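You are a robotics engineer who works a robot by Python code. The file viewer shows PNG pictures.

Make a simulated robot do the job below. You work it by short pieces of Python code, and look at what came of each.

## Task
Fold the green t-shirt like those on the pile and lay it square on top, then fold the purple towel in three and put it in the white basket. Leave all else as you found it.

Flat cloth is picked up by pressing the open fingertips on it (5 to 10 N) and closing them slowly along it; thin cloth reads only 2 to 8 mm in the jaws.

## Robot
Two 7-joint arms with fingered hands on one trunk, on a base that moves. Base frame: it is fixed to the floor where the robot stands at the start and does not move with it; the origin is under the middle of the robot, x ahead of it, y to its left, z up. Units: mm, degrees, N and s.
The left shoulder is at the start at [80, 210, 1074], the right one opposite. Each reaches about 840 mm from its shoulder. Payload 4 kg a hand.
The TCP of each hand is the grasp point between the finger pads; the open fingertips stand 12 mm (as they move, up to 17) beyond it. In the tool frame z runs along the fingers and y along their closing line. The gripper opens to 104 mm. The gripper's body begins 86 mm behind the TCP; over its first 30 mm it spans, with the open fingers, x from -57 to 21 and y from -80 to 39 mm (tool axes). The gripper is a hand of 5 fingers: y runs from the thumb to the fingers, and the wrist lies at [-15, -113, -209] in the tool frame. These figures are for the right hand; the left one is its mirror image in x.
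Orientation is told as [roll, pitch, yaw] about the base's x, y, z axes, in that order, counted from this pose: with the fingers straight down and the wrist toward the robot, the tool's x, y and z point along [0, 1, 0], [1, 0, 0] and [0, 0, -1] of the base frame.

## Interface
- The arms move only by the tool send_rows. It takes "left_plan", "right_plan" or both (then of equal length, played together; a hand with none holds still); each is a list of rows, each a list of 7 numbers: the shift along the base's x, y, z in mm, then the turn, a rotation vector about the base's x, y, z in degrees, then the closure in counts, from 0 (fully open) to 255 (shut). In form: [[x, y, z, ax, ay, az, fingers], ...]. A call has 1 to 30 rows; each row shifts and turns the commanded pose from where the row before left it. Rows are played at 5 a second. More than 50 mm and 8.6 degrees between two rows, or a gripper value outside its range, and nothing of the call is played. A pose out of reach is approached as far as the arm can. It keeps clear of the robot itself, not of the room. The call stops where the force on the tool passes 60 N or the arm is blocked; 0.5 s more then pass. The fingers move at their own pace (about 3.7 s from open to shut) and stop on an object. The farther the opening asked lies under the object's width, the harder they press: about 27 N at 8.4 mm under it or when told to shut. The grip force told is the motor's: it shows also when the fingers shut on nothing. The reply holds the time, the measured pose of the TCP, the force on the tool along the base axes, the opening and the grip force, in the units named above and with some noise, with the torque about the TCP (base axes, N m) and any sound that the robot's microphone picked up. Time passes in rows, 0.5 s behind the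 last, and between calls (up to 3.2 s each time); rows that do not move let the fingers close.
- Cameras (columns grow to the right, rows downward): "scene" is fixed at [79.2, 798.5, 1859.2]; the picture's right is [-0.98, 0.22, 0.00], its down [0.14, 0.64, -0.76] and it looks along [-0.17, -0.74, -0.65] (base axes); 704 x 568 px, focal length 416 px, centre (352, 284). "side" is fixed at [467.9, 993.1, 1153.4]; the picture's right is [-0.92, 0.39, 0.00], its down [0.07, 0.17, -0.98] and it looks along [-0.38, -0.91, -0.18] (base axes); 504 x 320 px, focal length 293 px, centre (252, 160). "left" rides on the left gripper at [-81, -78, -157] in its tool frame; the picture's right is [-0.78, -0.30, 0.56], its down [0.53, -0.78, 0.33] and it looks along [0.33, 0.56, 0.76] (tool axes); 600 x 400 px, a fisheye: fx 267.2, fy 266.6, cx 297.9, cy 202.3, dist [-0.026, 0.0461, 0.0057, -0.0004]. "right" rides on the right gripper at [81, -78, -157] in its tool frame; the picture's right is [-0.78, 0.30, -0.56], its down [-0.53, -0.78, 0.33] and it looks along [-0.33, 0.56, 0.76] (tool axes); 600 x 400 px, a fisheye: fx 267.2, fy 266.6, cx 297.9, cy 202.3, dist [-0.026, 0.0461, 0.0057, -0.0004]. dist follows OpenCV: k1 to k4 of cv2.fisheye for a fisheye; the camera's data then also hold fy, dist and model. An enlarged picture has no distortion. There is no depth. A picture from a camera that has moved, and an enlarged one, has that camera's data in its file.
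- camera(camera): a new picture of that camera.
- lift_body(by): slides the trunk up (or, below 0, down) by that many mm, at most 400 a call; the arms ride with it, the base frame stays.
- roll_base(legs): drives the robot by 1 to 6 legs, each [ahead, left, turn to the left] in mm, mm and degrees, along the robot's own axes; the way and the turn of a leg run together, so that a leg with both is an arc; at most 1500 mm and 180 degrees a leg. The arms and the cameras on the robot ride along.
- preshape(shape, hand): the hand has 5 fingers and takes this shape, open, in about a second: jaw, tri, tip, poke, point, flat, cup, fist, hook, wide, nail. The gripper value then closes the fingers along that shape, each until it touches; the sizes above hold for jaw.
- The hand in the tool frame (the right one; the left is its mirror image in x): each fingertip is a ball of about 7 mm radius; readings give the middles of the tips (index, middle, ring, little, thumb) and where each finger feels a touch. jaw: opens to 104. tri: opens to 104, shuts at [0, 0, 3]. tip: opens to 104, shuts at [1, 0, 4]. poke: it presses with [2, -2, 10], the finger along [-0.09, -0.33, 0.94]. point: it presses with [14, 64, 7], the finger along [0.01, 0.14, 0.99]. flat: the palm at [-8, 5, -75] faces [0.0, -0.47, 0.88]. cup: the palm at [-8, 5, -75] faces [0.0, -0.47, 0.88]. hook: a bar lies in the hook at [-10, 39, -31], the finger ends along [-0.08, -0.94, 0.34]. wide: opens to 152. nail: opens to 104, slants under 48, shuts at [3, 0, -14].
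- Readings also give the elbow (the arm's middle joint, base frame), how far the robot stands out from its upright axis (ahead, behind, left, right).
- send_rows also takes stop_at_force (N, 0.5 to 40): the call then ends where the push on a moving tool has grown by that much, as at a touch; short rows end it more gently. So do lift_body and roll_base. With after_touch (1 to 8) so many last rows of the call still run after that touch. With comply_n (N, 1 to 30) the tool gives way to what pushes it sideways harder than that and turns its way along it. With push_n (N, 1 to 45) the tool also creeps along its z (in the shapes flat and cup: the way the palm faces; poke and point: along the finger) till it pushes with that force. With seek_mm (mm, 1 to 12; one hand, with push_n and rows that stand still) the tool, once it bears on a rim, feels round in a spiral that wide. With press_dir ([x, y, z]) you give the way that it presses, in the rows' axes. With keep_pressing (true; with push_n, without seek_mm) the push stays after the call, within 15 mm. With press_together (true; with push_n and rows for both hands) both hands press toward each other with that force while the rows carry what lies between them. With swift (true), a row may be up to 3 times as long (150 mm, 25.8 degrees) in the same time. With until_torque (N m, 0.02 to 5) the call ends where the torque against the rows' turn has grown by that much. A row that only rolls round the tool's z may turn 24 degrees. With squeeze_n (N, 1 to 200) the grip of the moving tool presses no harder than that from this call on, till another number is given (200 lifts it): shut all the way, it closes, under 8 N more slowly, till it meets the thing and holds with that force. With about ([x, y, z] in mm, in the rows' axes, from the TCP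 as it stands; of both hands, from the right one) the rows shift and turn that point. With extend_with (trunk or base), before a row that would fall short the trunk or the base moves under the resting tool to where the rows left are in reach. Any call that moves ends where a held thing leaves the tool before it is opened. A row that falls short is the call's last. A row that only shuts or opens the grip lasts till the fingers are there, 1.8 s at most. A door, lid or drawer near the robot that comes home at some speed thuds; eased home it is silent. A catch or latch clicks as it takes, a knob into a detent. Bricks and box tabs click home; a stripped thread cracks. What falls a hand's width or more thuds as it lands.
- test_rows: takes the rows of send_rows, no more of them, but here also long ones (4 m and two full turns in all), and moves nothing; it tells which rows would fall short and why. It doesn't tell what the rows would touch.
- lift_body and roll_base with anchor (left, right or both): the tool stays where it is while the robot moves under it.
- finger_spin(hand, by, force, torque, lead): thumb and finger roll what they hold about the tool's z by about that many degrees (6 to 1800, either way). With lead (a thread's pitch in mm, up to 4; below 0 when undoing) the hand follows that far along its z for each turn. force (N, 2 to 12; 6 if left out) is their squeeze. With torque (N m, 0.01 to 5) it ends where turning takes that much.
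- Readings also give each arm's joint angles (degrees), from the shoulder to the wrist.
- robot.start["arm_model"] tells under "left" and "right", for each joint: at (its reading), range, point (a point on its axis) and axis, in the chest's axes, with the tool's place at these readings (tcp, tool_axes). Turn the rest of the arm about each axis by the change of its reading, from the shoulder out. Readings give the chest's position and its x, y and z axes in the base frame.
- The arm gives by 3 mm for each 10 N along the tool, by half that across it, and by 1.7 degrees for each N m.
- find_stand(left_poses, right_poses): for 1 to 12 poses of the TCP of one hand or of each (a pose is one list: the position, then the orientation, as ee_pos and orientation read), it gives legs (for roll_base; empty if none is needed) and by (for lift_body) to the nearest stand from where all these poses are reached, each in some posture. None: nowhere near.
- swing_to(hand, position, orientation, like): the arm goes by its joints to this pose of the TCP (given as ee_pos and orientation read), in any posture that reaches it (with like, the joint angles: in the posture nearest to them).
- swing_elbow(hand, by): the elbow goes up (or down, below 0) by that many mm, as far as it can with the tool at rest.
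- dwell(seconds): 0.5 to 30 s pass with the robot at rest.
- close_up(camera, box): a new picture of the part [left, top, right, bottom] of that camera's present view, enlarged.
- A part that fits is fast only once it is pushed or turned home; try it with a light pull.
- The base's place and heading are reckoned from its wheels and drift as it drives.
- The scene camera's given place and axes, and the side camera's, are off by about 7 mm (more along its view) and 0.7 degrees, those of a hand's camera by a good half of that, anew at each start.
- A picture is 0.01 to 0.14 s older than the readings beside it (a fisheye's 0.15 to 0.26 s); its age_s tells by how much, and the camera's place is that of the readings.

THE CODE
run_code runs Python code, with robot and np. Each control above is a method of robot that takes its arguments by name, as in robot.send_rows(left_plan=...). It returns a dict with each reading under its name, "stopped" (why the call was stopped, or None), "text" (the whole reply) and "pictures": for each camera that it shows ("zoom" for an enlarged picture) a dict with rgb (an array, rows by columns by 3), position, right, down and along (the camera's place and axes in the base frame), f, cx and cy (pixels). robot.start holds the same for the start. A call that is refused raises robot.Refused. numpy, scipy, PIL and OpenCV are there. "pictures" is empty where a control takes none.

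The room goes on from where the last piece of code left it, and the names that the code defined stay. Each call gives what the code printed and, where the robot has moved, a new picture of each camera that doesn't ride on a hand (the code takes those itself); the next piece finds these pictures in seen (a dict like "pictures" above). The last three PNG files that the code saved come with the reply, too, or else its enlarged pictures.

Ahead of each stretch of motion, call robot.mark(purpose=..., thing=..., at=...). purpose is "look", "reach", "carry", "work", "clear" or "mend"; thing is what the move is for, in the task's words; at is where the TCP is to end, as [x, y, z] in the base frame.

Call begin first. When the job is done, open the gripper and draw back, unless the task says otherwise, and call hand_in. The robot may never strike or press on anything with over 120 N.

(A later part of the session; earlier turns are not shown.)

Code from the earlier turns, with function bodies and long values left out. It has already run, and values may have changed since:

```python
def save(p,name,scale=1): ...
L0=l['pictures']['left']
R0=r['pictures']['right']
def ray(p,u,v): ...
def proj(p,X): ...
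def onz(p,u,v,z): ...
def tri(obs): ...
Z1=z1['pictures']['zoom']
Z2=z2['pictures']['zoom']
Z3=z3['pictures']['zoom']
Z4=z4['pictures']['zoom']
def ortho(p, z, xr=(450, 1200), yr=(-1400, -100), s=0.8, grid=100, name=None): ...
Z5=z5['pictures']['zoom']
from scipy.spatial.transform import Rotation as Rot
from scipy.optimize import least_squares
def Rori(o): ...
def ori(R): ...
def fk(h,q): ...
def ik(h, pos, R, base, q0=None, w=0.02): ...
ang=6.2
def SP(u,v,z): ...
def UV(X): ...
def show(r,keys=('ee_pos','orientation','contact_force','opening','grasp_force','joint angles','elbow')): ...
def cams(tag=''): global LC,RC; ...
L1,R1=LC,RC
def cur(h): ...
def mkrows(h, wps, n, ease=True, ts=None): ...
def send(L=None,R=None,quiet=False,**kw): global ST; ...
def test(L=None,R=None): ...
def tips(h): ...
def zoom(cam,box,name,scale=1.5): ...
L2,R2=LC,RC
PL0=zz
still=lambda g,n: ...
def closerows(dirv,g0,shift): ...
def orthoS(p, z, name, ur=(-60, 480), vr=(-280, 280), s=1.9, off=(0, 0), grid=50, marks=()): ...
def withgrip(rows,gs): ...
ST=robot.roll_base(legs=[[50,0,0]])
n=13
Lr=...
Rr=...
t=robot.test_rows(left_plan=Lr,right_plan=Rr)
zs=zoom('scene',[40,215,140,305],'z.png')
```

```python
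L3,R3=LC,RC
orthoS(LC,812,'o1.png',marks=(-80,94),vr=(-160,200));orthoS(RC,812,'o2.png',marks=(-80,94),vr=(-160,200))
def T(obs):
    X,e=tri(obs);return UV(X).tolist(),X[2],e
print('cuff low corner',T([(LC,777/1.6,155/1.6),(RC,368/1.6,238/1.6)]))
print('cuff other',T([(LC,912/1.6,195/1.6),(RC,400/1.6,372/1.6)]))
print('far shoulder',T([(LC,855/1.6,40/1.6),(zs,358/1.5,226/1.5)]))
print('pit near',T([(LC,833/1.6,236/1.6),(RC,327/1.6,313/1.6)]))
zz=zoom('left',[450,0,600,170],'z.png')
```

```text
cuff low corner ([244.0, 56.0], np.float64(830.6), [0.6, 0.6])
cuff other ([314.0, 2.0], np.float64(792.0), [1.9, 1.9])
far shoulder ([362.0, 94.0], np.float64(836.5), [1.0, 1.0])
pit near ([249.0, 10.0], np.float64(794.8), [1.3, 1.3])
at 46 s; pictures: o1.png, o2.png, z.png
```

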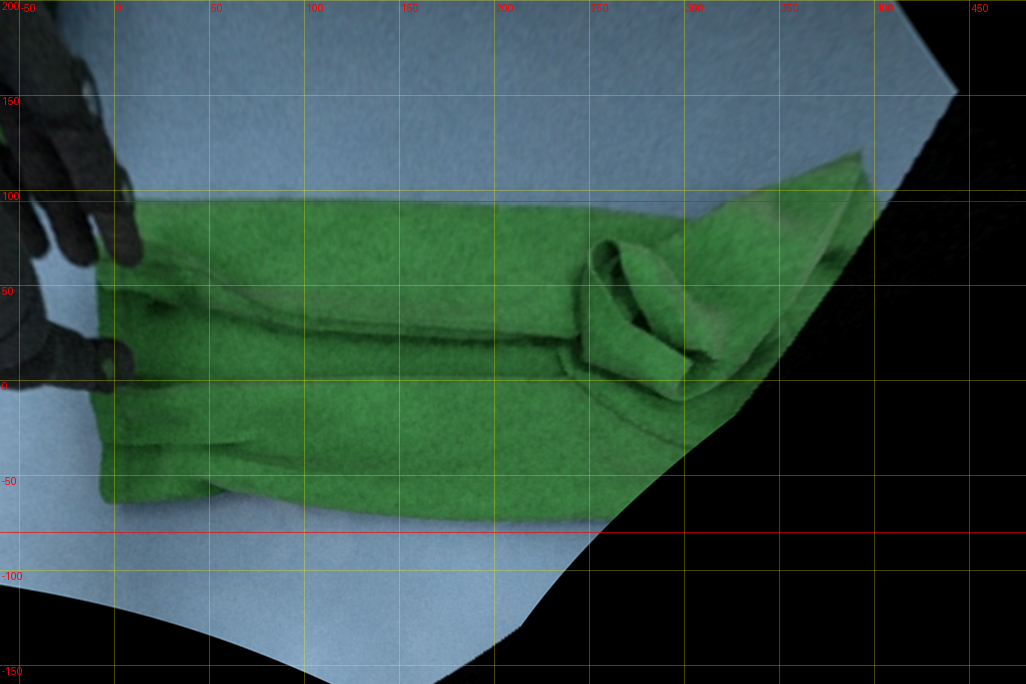

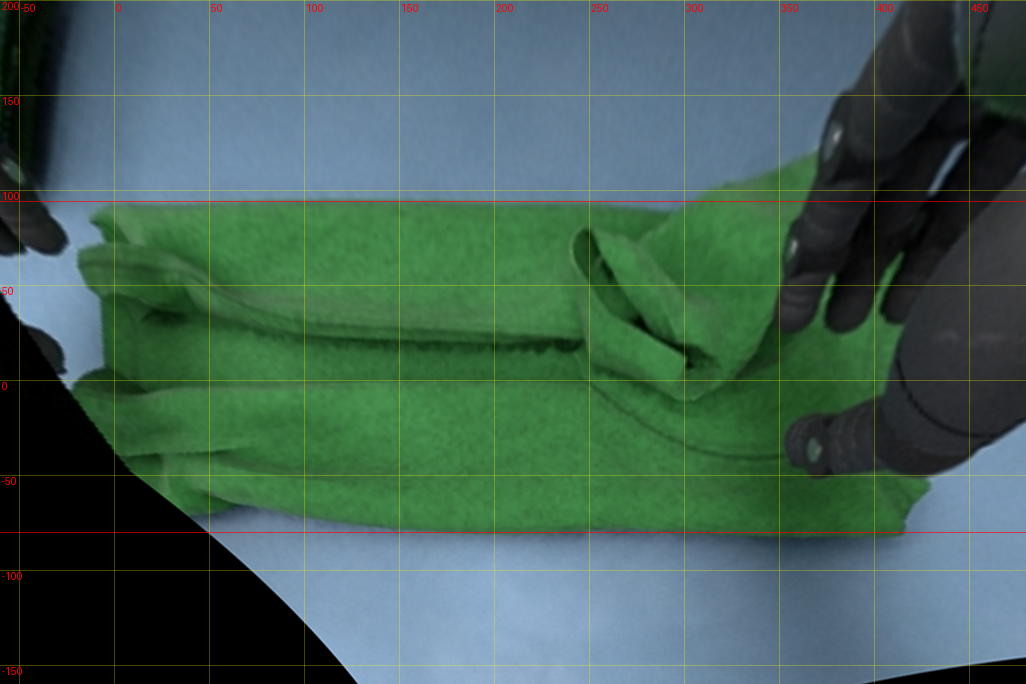

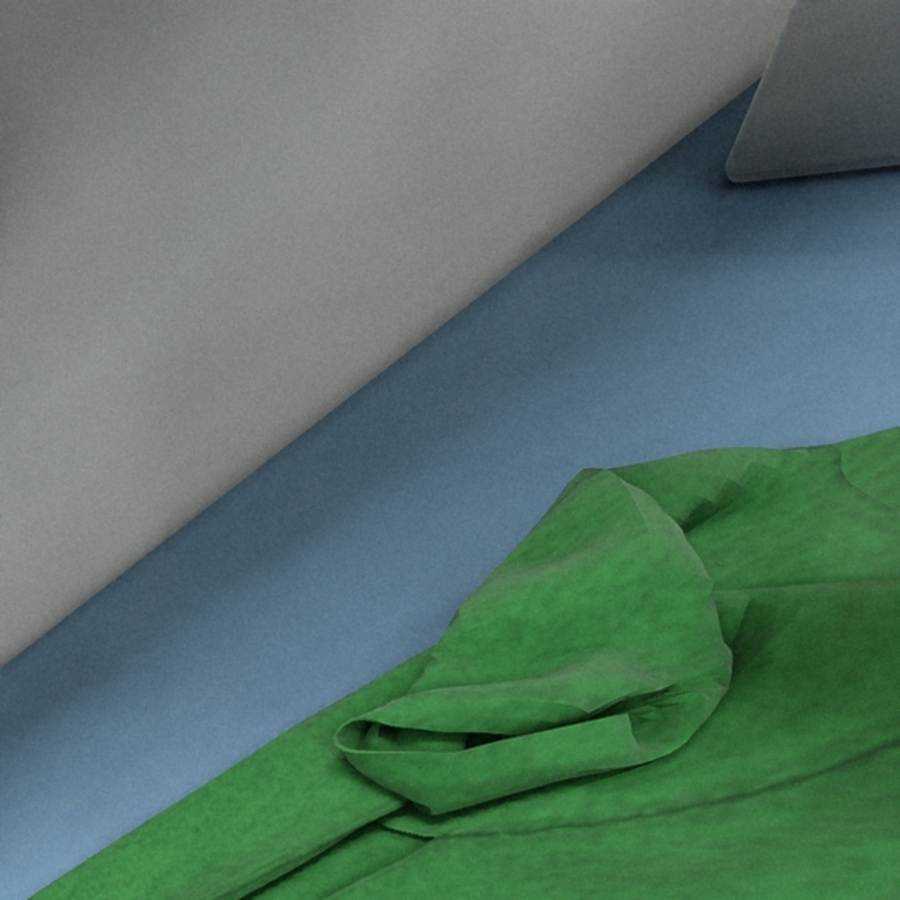

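```python
za=zoom('right',[190,130,330,270],'z.png')
zb=zoom('side',[20,155,90,195],'z2.png',2.2)
print(za['f'],za['cx'],za['cy'])
```

```text
1048.0 465.9 310.1
at 46 s; pictures: z.png, z2.png
```

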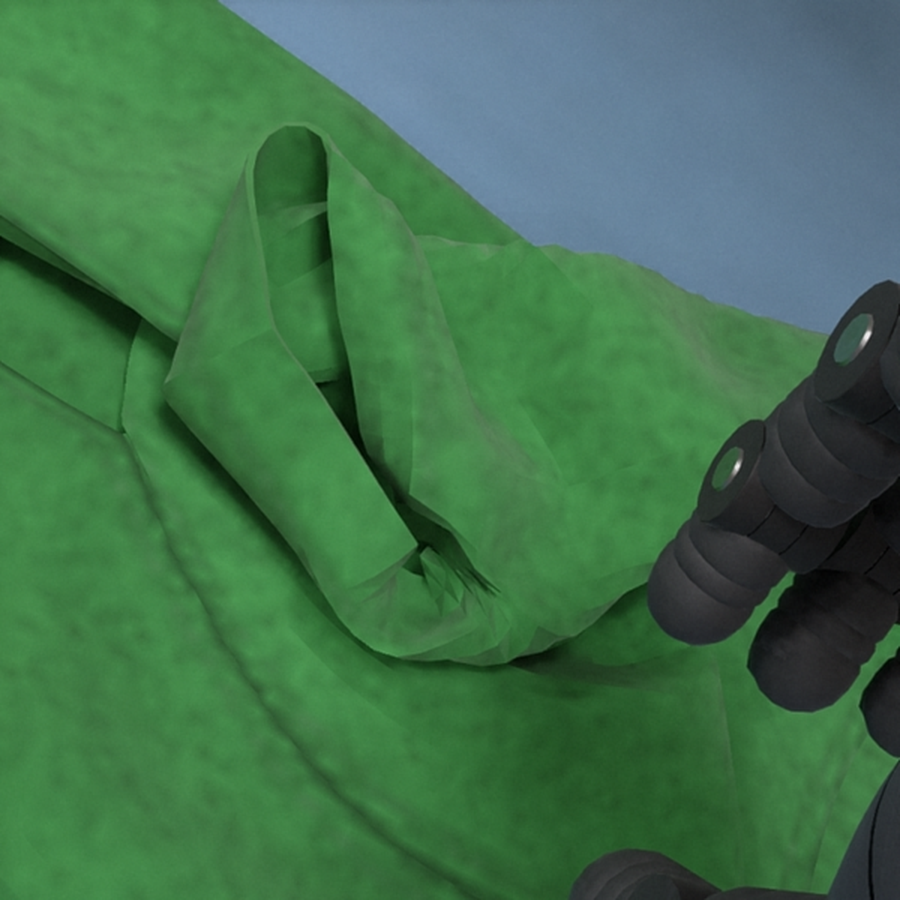

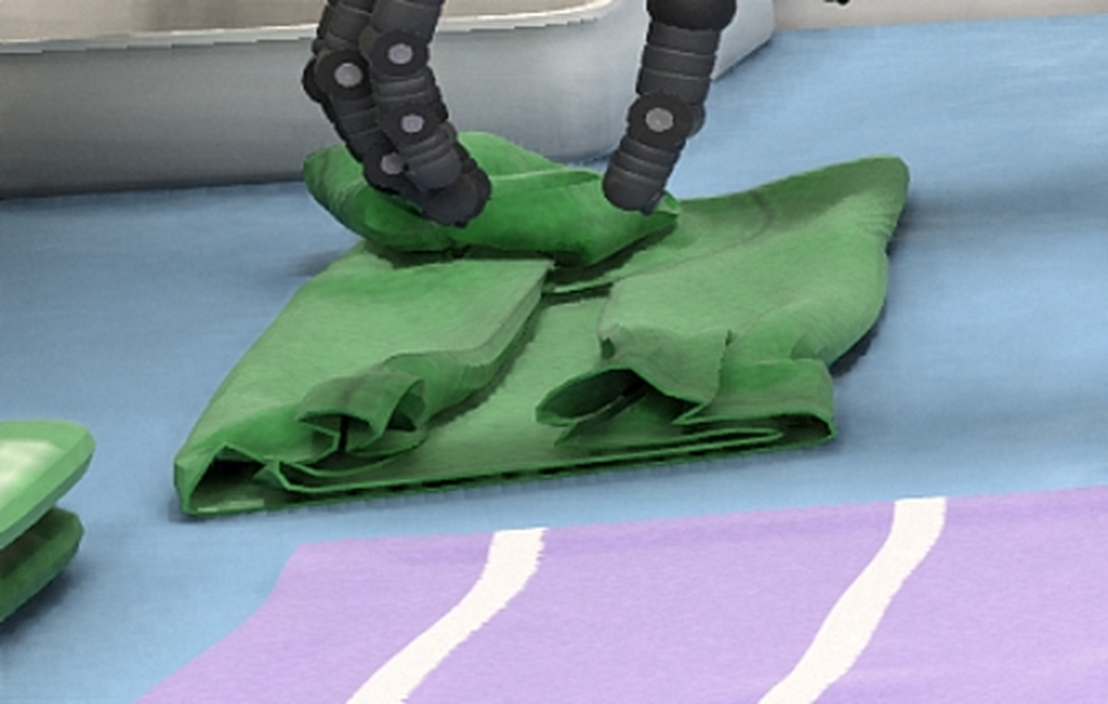

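```python
PICS=dict(L0=(L0,'left',1.6,0),R0=(R0,'right',1.6,0),Z4=(Z4,'right',1.6,0),L1=(L1,'left',1.6,1),R1=(R1,'right',1.6,1),L2=(L2,'left',1.6,1),R2=(R2,'right',1.6,1),Z5=(Z5,'scene',1.6,0),Z1=(Z1,'scene',1,0),Z3=(Z3,'side',2.2,0))
OBS=dict(colN=dict(L1=(838,271),R1=(266,234),Z5=(690,184)),colF=dict(L1=(742,186),R1=(327,142),Z5=(496,216)),
shN=dict(L1=(883,402),R1=(156,306),Z5=(840,194)),shF=dict(L1=(640,161),R1=(333,72),Z5=(317,282)),
pitN=dict(L1=(730,567),L2=(905,237),R2=(380,310),Z5=(884,320)),slNlo=dict(L1=(735,624),L2=(932,306),R2=(328,347),Z5=(955,320),Z3=(875,243)),
slNhi=dict(R2=(437,527),Z5=(1057,218),Z3=(957,213)),hemN=dict(L2=(481,490),R2=(42,72),Z5=(861,607),Z3=(820,333)),
hemF=dict(L2=(384,163),R0=(606,152),Z4=(582,839)),slFlo=dict(L1=(487,229),Z5=(130,466),R2=(521,57),Z3=(87,316)),
slFhi=dict(L1=(527,150),Z5=(50,393),Z3=(4,298)),pitF=dict(L1=(514,241),Z5=(212,441),Z3=(170,310)),
tNL=dict(L0=(717,263),R0=(239,131),Z3=(893,524)),tFL=dict(L0=(573,89),R0=(405,30),Z3=(101,595),Z1=(107,514)),
tFR=dict(R0=(570,166),Z3=(331,412),Z1=(183,358),L1=(332,507),Z4=(441,911)),tNR=dict(R0=(507,326),Z3=(955,366),L2=(369,624)))
CN=['left','right','scene','side']
def corr(p,c):
    q=dict(p);M=np.stack([p['right'],p['down'],p['along']],1)
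    M2=M@Rot.from_rotvec(np.radians(c[3:6])).as_matrix()
    q['position']=np.array(p['position'])+M@c[:3];q['right'],q['down'],q['along']=M2.T;return q
def basefix(p,b):
    # world -> frame reckoned at the stand is fixed; start-time cameras are moved into it
    q=dict(p);Rz=Rot.from_euler('z',b[2],degrees=True).as_matrix();c=np.array([800,-750,0.])
    q['position']=Rz@(np.array(p['position'])-c)+c+np.array([b[0],b[1],0])
    for k in('right','down','along'): q[k]=Rz@np.array(p[k])
    return q
names=list(OBS)
X0=np.array([onz(PICS[k][0],uv[0]/PICS[k][2],uv[1]/PICS[k][2],805) for n in names for k,uv in [next(iter(OBS[n].items()))]])
def res(x):
    C={n:x[6*i:6*i+6] for i,n in enumerate(CN)};b=x[24:27];P=x[27:].reshape(-1,3);r=[]
    cp={k:(corr(v[0],C[v[1]]) if v[3] else basefix(corr(v[0],C[v[1]]),b)) for k,v in PICS.items()}
    for i,n in enumerate(names):
        for k,uv in OBS[n].items():
            r+=list((proj(cp[k],P[i])[0]*PICS[k][2]+ (PICS[k][2]-1)/2*0-np.array(uv))/2.0)
        r.append((P[i,2]-805)/1.5)
    for n in CN:
        s=(4,0.4) if n in('left','right') else (7,.7)
        r+=list(C[n][:3]/s[0])+list(C[n][3:]/s[1])
    r+=[b[0]/10,b[1]/10,b[2]/.5]
    return np.array(r)
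s=least_squares(res,np.r_[np.zeros(27),X0.ravel()])
CAL={n:s.x[6*i:6*i+6] for i,n in enumerate(CN)};BF=s.x[24:27]
print({k:v.round(2) for k,v in CAL.items()},BF.round(2),np.sqrt(np.mean(s.fun**2)))
PP=dict(zip(names,s.x[27:].reshape(-1,3)))
for n in names: print(n,PP[n].round(),UV(PP[n]))
def C(p,cam):
    q=corr(p,CAL[cam])
    return basefix(q,BF) if cam in('scene','side') else q
cl,cr_=C(L3,'left'),C(R3,'right');cz=C(zz,'left');ca=C(za,'right');cb=C(zb,'side');cs=C(zs,'scene')
print('cuff low corner',T([(cz,335/1.5,738/1.5),(ca,298/1.5,125/1.5)]))
print('cuff notch',T([(cz,627/1.5,714/1.5),(ca,418/1.5,545/1.5)]))
print('sleeve underside corner',T([(cz,432/1.5,813/1.5),(ca,166/1.5,382/1.5)]))
print('pit near',T([(cz,437/1.5,838/1.5),(ca,123/1.5,432/1.5)]))
print('far shoulder',T([(cz,590/1.5,468/1.5),(cs,358/1.5,226/1.5),(cb,305/2.2,160/2.2)]))
print('tip',T([(ca,450/1.5,662/1.5),(cb,677/2.2,210/2.2)]))
```

```text
{'left': array([ 1.5 , -0.18, -8.58, -0.21,  0.11,  0.04]), 'right': array([ 0.37, -3.83,  0.57, -0.61, -0.48,  0.24]), 'scene': array([  4.95,   5.91, -13.28,   0.15,  -0.09,   0.09]), 'side': array([-2.62,  1.  ,  7.28, -0.12, -0.31,  0.1 ])} [-6.2  -1.54 -0.62] 0.5708251734659563
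colN [  790. -1008.   804.] [445. -56.]
colF [ 894. -997.  805.] [445.  49.]
shN [ 700. -976.  804.] [ 403. -142.]
shF [ 978. -946.  806.] [403. 137.]
pitN [ 656. -833.  804.] [ 256. -170.]
slNlo [ 619. -822.  805.] [ 241. -206.]
slNhi [ 573. -918.  805.] [ 331. -262.]
hemN [ 632. -574.  804.] [  -4. -166.]
hemF [ 959. -540.  805.] [ -3. 163.]
slFlo [1026. -782.  806.] [245. 203.]
slFhi [1090. -865.  805.] [335. 258.]
pitF [ 992. -800.  804.] [259. 167.]
tNL [ 573. -181.  805.] [-401. -182.]
tFL [ 857. -203.  806.] [-348.   98.]
tFR [ 842. -483.  806.] [-72.  52.]
tNR [ 559. -461.  805.] [-124. -226.]
cuff low corner ([243.0, 48.0], np.float64(841.5), [2.6, 2.6])
cuff notch ([294.0, -5.0], np.float64(835.4), [1.5, 1.5])
sleeve underside corner ([248.0, 4.0], np.float64(822.2), [1.7, 1.7])
pit near ([247.0, -2.0], np.float64(812.2), [1.5, 1.5])
far shoulder ([372.0, 94.0], np.float64(837.5), [1.6, 0.8, 1.3])
tip ([311.0, -13.0], np.float64(821.4), [1.9, 1.9])
at 46 s; pictures: none, as the robot has not moved
```

```python
robot.mark(purpose='mend',thing='green t-shirt, far sleeve lying in a lump',at=list(SP(310,0,826)))
Rr=mkrows('right',[(SP(311,-6,862),[0,-1,ang],155),(SP(310,0,842),[0,0,ang],155),(SP(310,0,826),[0,0,ang],155)],8)
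withgrip(Rr,[155]*8)
send(None,Rr)
rows=[[0,0,0,0,0,0,g] for g in (170,185,200,215,255,255,255,255,255)]
if abs(ST['right_contact_force'][2])<12: send(None,rows)
print(ST['right_fingertips'])
cams()
za=zoom('right',[190,130,370,310],'z.png')
zb=zoom('side',[20,155,90,195],'z2.png',2.2)
```

```text
stopped: None t 47.6 base [332.8, -745.9, -0.4] chest [333.8, -747.2, 1199.4]
  left ee_pos=[796.7, -597.1, 880.6] orientation=[-0.5, -4.2, 6.5] contact_force=[-2.7, 0.1, 0.4] opening=26.6 grasp_force=0.0 joint angles=[-69.0, 14.6, 63.8, 116.2, -18.2, -80.5, 4.3] elbow=[420.0, -607.0, 907.0]
  right ee_pos=[830.8, -867.5, 826.1] orientation=[0.0, 0.0, 6.3] contact_force=[0.6, -1.6, 1.9] opening=37.9 grasp_force=0.1 joint angles=[45.4, 31.8, -77.8, 100.1, 12.3, -73.5, 33.0] elbow=[502.0, -1082.0, 942.0]
stopped: None t 50.2 base [332.8, -745.9, -0.4] chest [333.8, -747.2, 1199.4]
  left ee_pos=[796.8, -597.1, 880.5] orientation=[-0.5, -4.2, 6.4] contact_force=[-2.7, 0.1, 0.4] opening=26.6 grasp_force=0.0 joint angles=[-69.0, 14.6, 63.9, 116.1, -18.2, -80.5, 4.3] elbow=[420.0, -607.0, 907.0]
  right ee_pos=[830.7, -867.4, 826.2] orientation=[0.0, 0.0, 6.3] contact_force=[0.5, -1.6, 1.7] opening=7.5 grasp_force=27.1 joint angles=[45.4, 31.8, -77.8, 100.1, 12.3, -73.5, 33.0] elbow=[502.0, -1082.0, 942.0]
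[[4.5, 13.8, 3.9], [-10.0, 8.7, 2.9], [-27.3, 7.3, 0.2], [-42.3, 9.7, -13.1], [0.8, 2.0, -1.9]]
at 51 s; pictures: scene, side, r.png, z.png, z2.png
```

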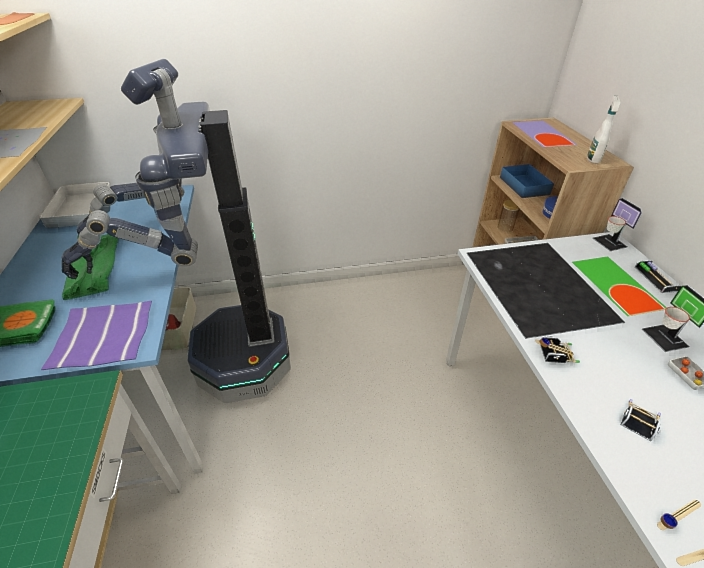

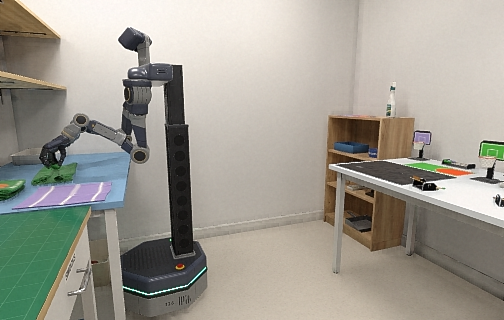

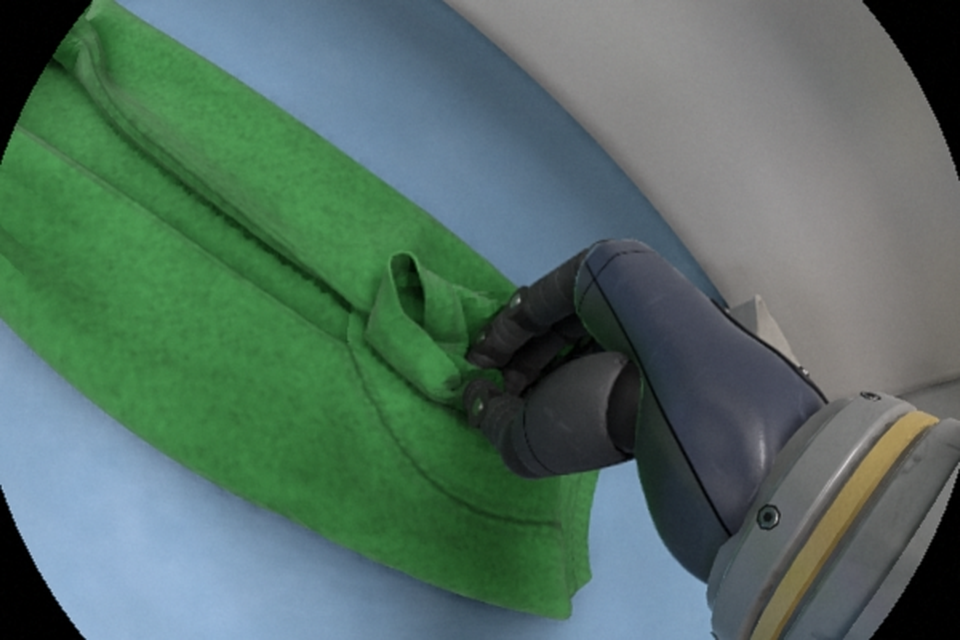

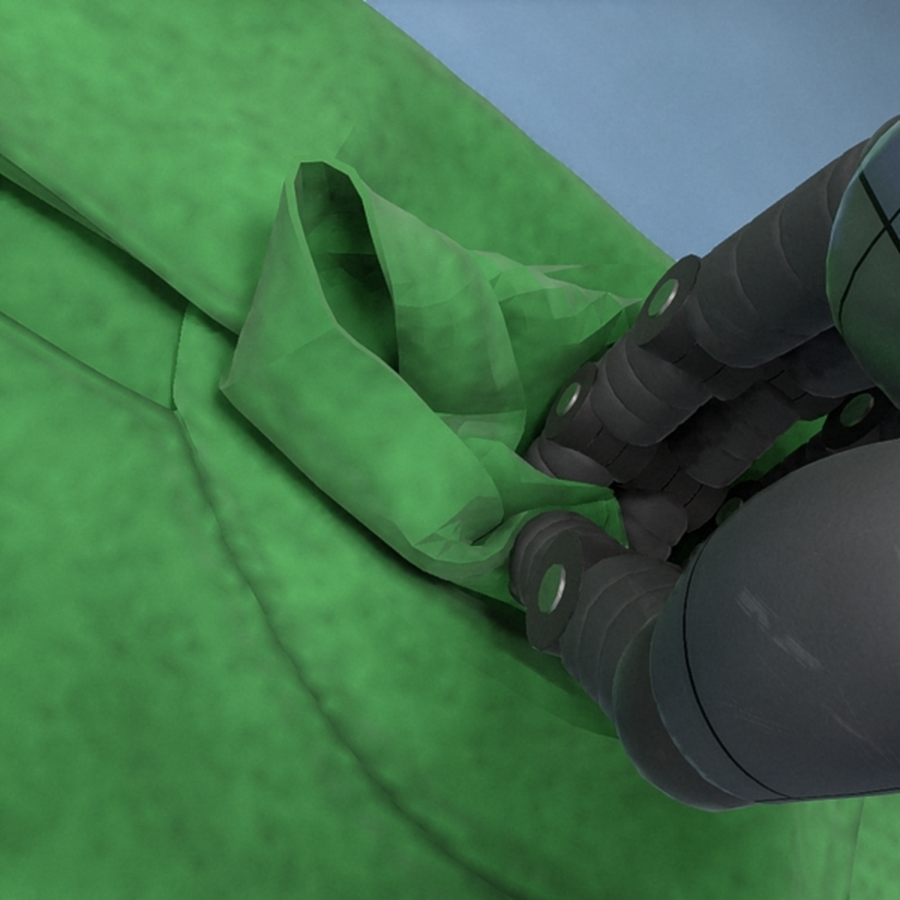

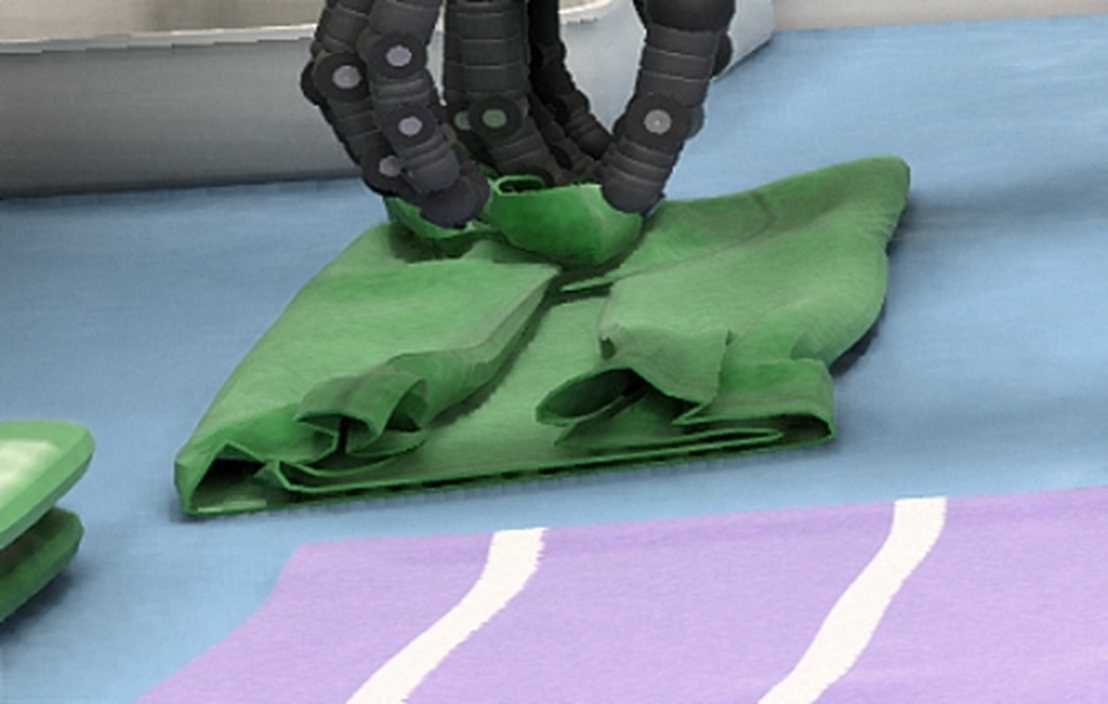

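```python
robot.mark(purpose='mend',thing='green t-shirt, far sleeve',at=list(SP(320,-45,830)))
Rr=mkrows('right',[(SP(314,-18,838),[0,-8,ang],255),(SP(320,-45,832),[0,-20,ang],255)],8)
send(None,Rr)
cams()
zs=zoom('scene',[55,215,135,285],'z.png')
orthoS(C(LC,'left'),815,'o1.png',marks=(-82,90),vr=(-160,200));save(RC,'r.png',1.6)
```

```text
stopped: None t 52.8 base [332.8, -745.9, -0.4] chest [333.3, -747.4, 1199.6]
  left ee_pos=[796.8, -597.3, 880.5] orientation=[-0.5, -4.2, 6.5] contact_force=[-2.6, -0.6, 0.6] opening=26.6 grasp_force=0.0 joint angles=[-69.0, 14.7, 63.8, 116.0, -18.2, -80.4, 4.3] elbow=[420.0, -607.0, 907.0]
  right ee_pos=[786.9, -883.5, 832.2] orientation=[0.0, -19.9, 5.9] contact_force=[2.0, -0.3, 0.1] opening=5.8 grasp_force=26.5 joint angles=[92.8, 28.0, -126.3, 114.1, -14.1, -50.1, 44.8] elbow=[384.0, -1108.0, 940.0]
at 53 s; pictures: scene, side, z.png, o1.png, r.png
```

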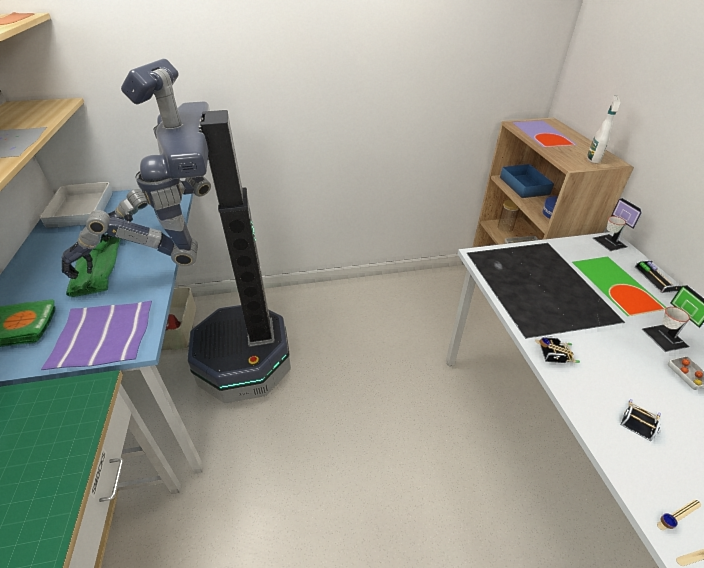

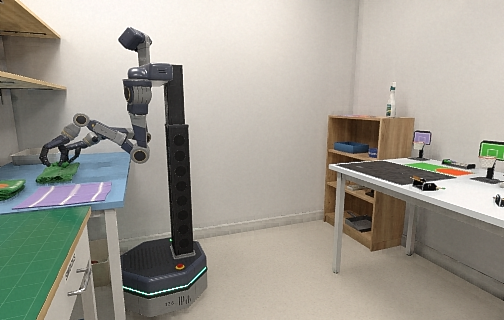

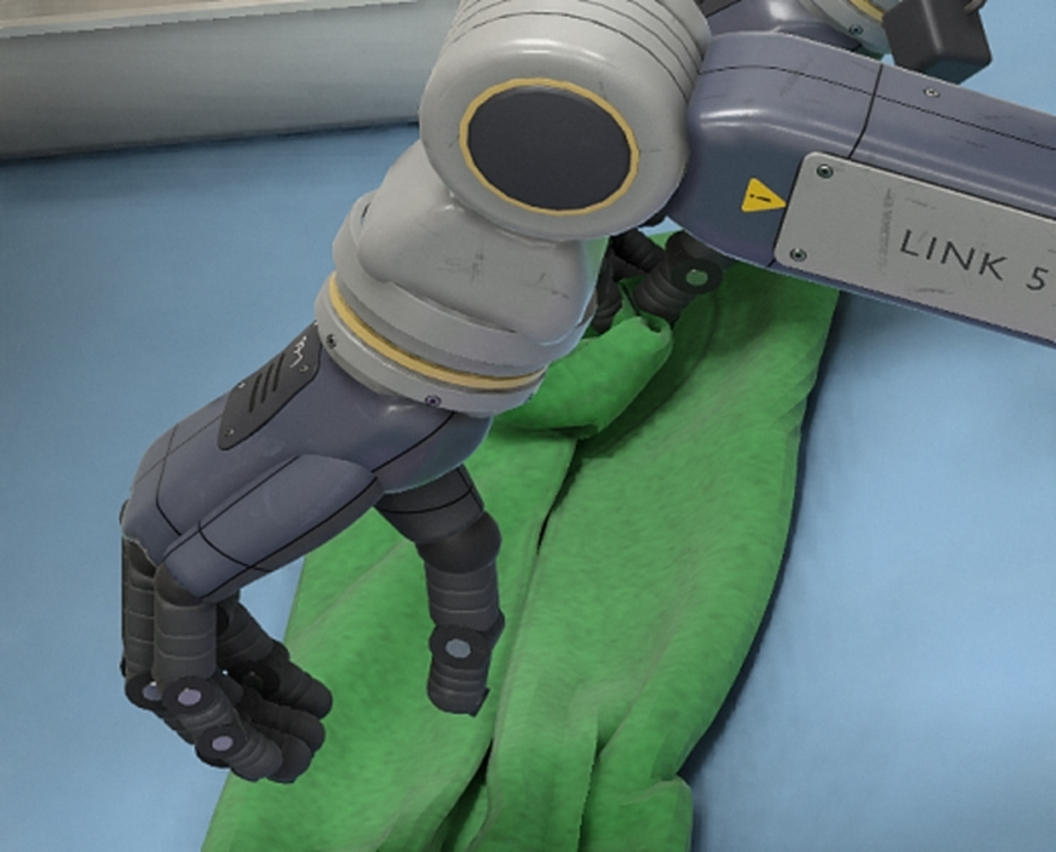

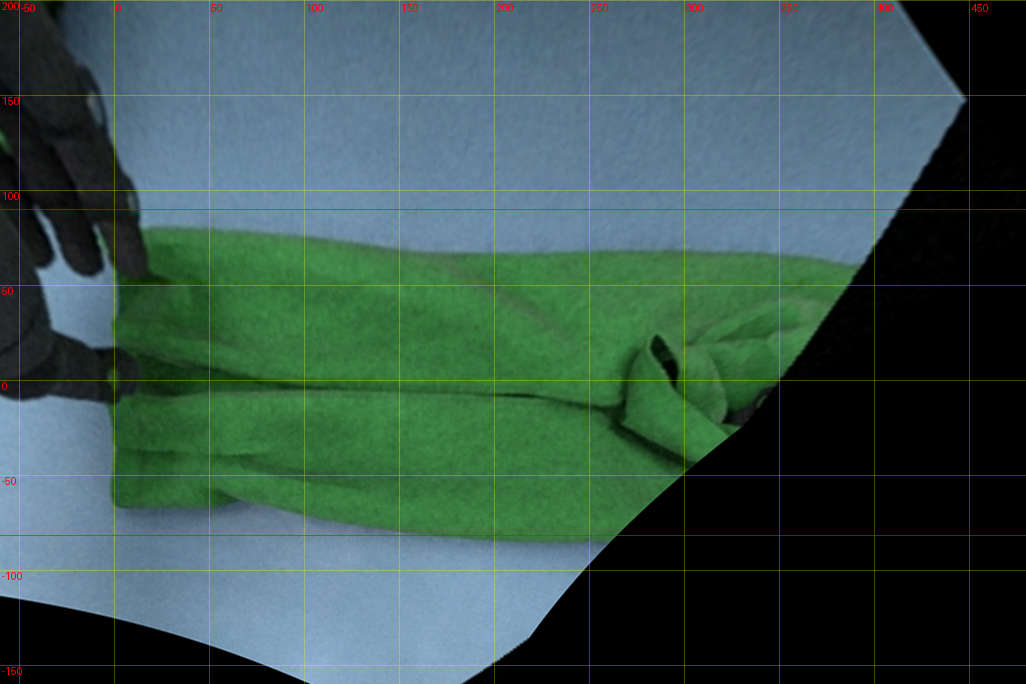

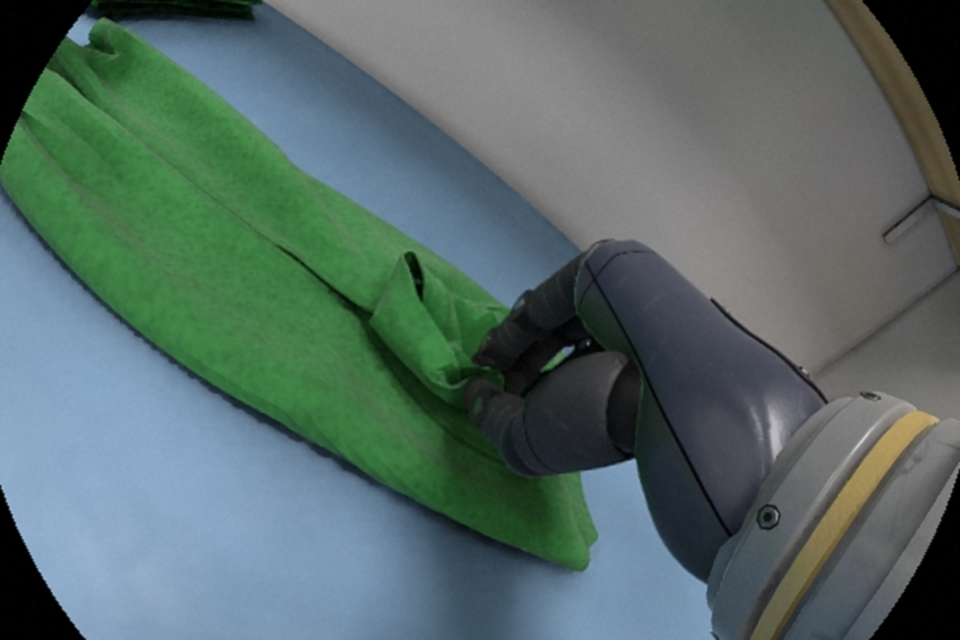

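```python
robot.mark(purpose='mend',thing='green t-shirt, far fold rolled in too far',at=list(SP(314,-7,827)))
Rr=mkrows('right',[(SP(315,-7,826),[0,-8,ang],255)],8)
send(None,Rr)
cams()
zb=zoom('side',[20,155,90,195],'z2.png',2.2)
orthoS(C(LC,'left'),815,'o1.png',marks=(-82,90),vr=(-160,200));save(RC,'r.png',1.6)
```

```text
stopped: None t 54.8 base [332.8, -745.9, -0.4] chest [333.6, -747.2, 1199.4]
  left ee_pos=[796.8, -597.1, 880.4] orientation=[-0.5, -4.2, 6.4] contact_force=[-2.5, -0.6, 0.6] opening=26.6 grasp_force=0.0 joint angles=[-69.0, 14.7, 63.8, 116.1, -18.2, -80.5, 4.3] elbow=[420.0, -607.0, 907.0]
  right ee_pos=[824.8, -874.4, 825.6] orientation=[0.2, -8.0, 6.3] contact_force=[0.6, -1.0, -0.1] opening=5.8 grasp_force=27.2 joint angles=[59.5, 24.9, -88.7, 105.0, 3.6, -64.4, 31.2] elbow=[454.0, -1077.0, 927.0]
at 55 s; pictures: scene, side, z2.png, o1.png, r.png
```

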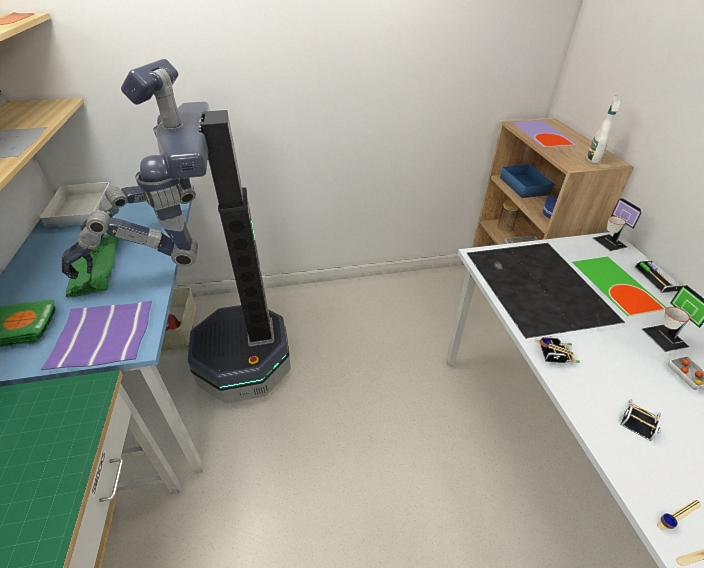

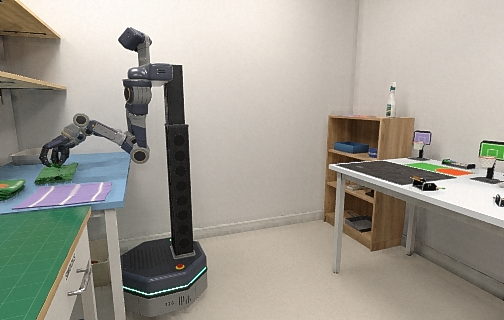

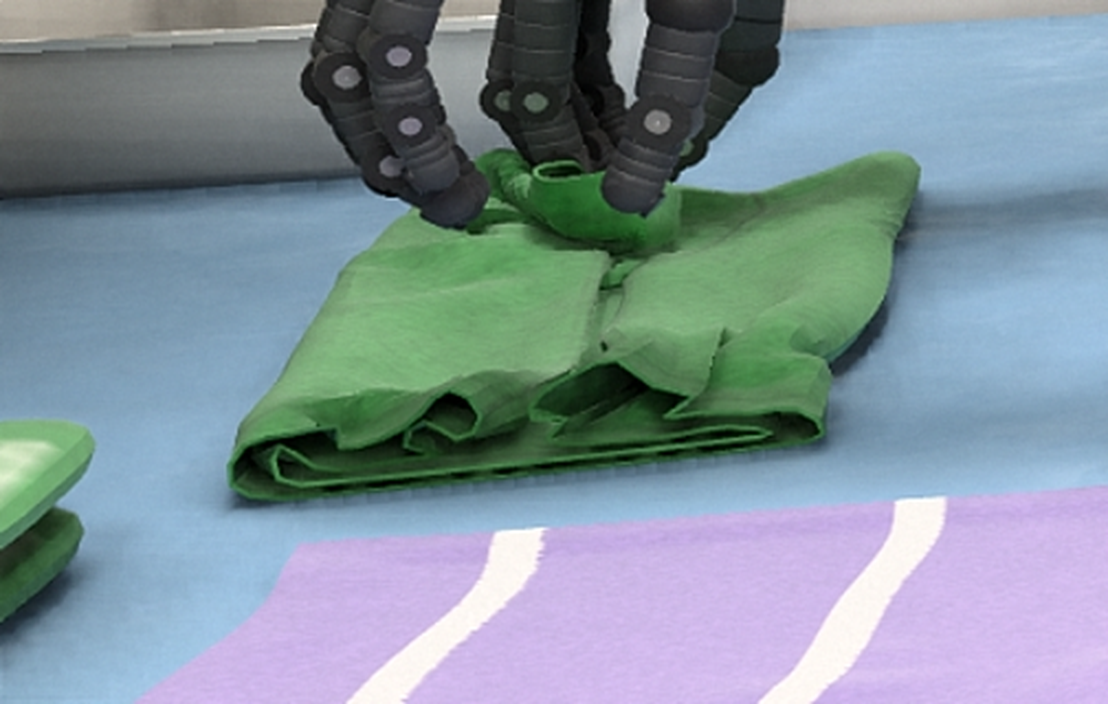

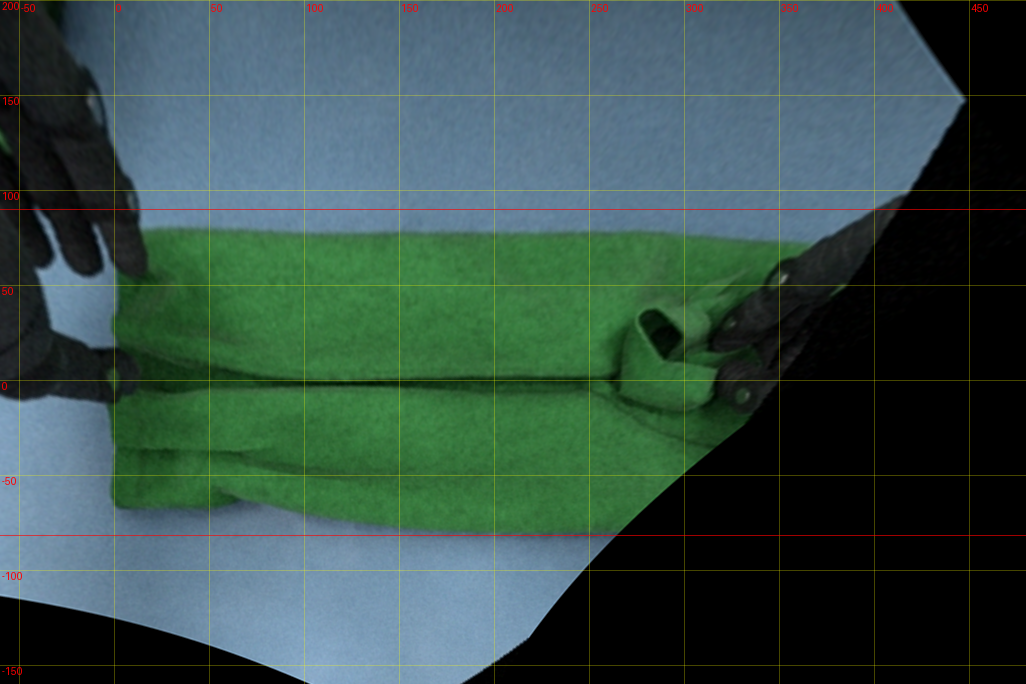

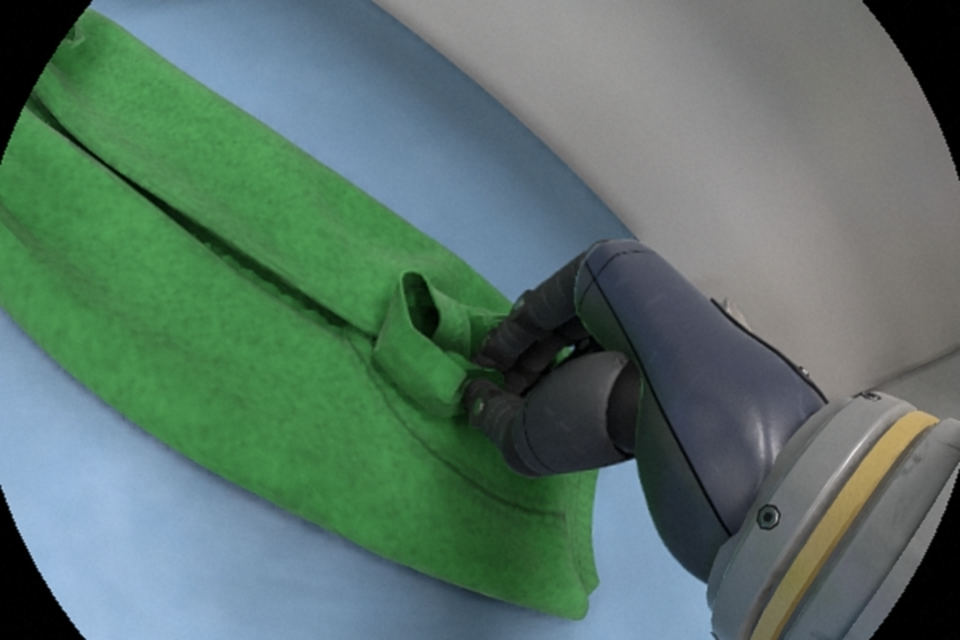

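```python
pz4=basefix(corr(Z4,CAL['right']),BF);pz2=C(Z2,'scene');ppl=C(PL0,'left');pz3=C(Z3,'side')
def T2(obs):
    X,e=tri(obs);return X.tolist(),e
print('ball',T2([(pz4,447/1.6,553/1.6),(pz2,232/1.4,400/1.4),(ppl,418/1.5,535/1.5)]))
print('far right corner',T2([(pz4,633/1.6,602/1.6),(ppl,577/1.5,192/1.5)]))
print('collar R',T2([(pz4,568/1.6,516/1.6),(ppl,520/1.5,233/1.5)]))
print('collar L',T2([(pz4,408/1.6,340/1.6),(ppl,370/1.5,384/1.5)]))
print('far left corner',T2([(pz4,343/1.6,273/1.6),(ppl,300/1.5,455/1.5)]))
print('near left',T2([(pz4,226/1.6,490/1.6),(pz2,425/1.4,562/1.4),(ppl,262/1.5,805/1.5)]))
print('near right',T2([(pz4,578/1.6,830/1.6),(pz2,615/1.4,178/1.4),(ppl,608/1.5,545/1.5)]))
print('lower near left',T2([(pz4,172/1.6,510/1.6),(pz2,412/1.4,642/1.4)]))
print('lower near right',T2([(pz4,518/1.6,846/1.6),(pz2,628/1.4,250/1.4),(ppl,638/1.5,603/1.5)]))
ortho(pz4,838,xr=(850,1150),yr=(-560,-280),s=2.5,grid=50,name='o1.png');ortho(ppl,838,xr=(850,1150),yr=(-560,-280),s=2.5,grid=50,name='o2.png')
za=zoom('right',[210,140,330,280],'z.png')
```

```text
ball ([972.7, -421.9, 837.6], [0.6, 0.1, 0.6])
far right corner ([1079.1, -514.6, 838.5], [0.8, 0.8])
collar R ([1108.8, -474.3, 832.5], [0.7, 0.7])
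collar L ([1110.6, -374.8, 832.3], [1.2, 1.2])
far left corner ([1090.7, -337.5, 838.5], [2.0, 2.0])
near left ([897.8, -340.0, 834.9], [3.3, 1.6, 4.7])
near right ([894.8, -511.9, 833.4], [1.8, 2.1, 0.6])
lower near left ([908.0, -330.9, 809.9], [0.8, 0.8])
lower near right ([896.0, -500.7, 812.6], [2.7, 2.1, 0.8])
at 55 s; pictures: o1.png, o2.png, z.png
```

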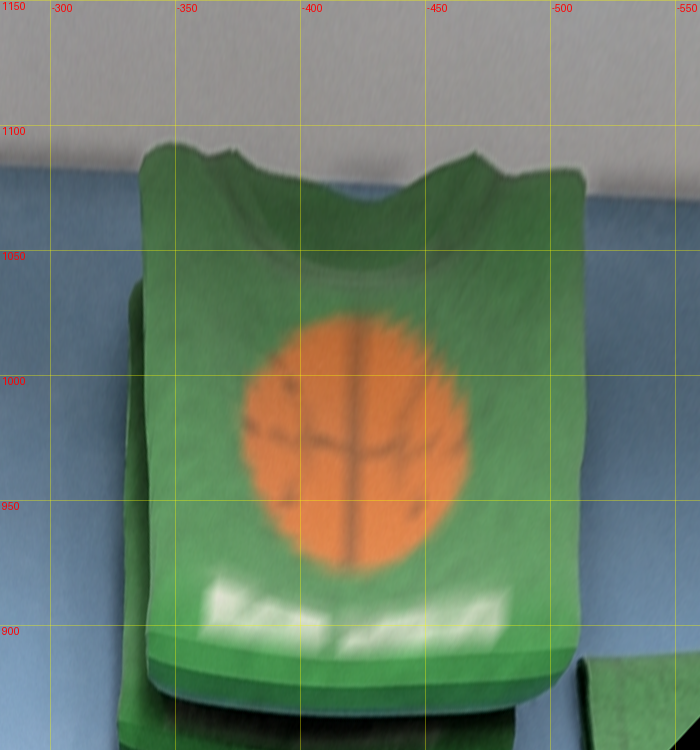

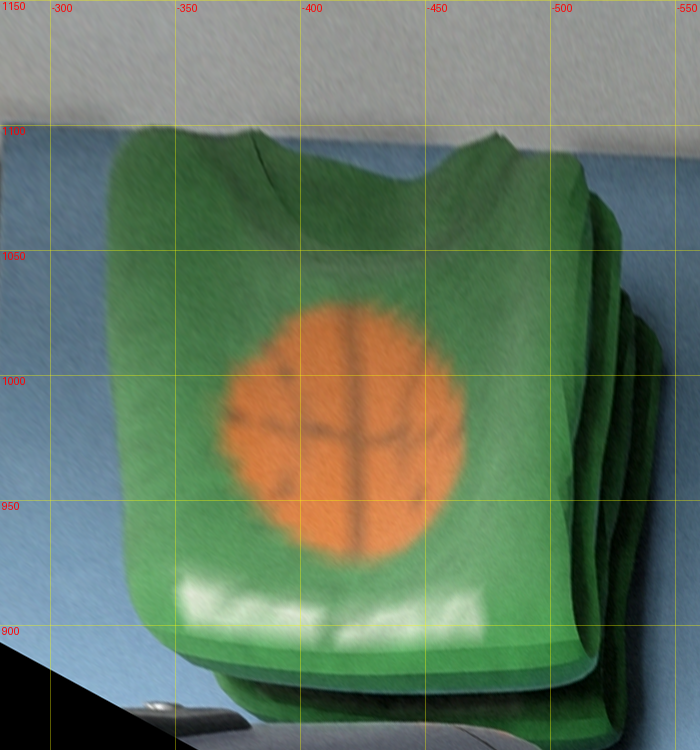

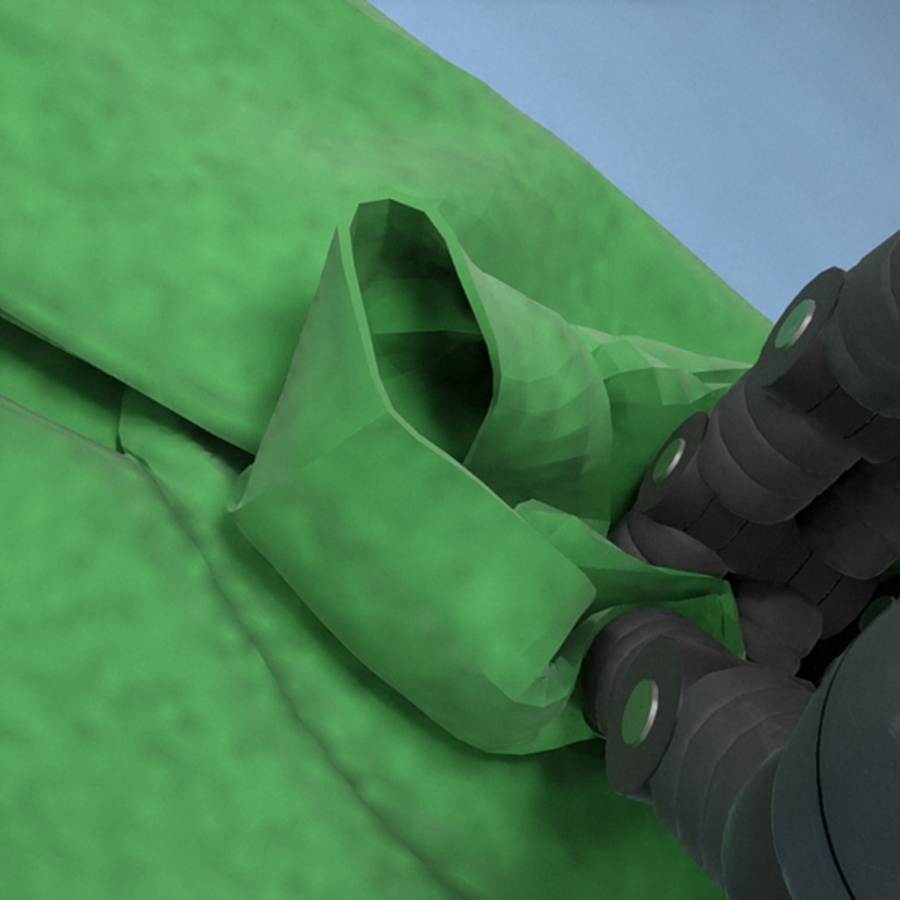

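```python
robot.mark(purpose='clear',thing='green t-shirt, far sleeve',at=list(SP(330,10,885)))
n=13
Rr=mkrows('right',[(SP(318,14,824),[0,0,ang],255),(SP(318,16,825),[0,0,ang],190),(SP(330,10,885),[0,0,ang+10],190)],n,ease=False,ts=[4/13,8/13,1])
withgrip(Rr,[255]*4+[190]*9)
send(None,Rr)
cams()
zb=zoom('side',[20,155,90,195],'z2.png',2.2)
orthoS(C(LC,'left'),815,'o1.png',marks=(-82,90),vr=(-160,200));save(RC,'r.png',1.6)
```

```text
stopped: None t 58.5 base [332.8, -745.9, -0.4] chest [333.9, -747.4, 1199.4]
  left ee_pos=[796.8, -597.2, 880.5] orientation=[-0.5, -4.2, 6.4] contact_force=[-2.3, -0.7, 0.8] opening=26.6 grasp_force=0.0 joint angles=[-69.0, 14.6, 63.9, 116.2, -18.2, -80.5, 4.3] elbow=[420.0, -607.0, 907.0]
  right ee_pos=[843.4, -886.5, 884.7] orientation=[-0.2, -0.2, 16.4] contact_force=[-0.5, -0.6, -0.8] opening=26.6 grasp_force=0.0 joint angles=[46.0, 41.7, -71.8, 102.6, 29.1, -76.7, 20.9] elbow=[529.0, -1112.0, 971.0]
at 58 s; pictures: scene, side, z2.png, o1.png, r.png
```

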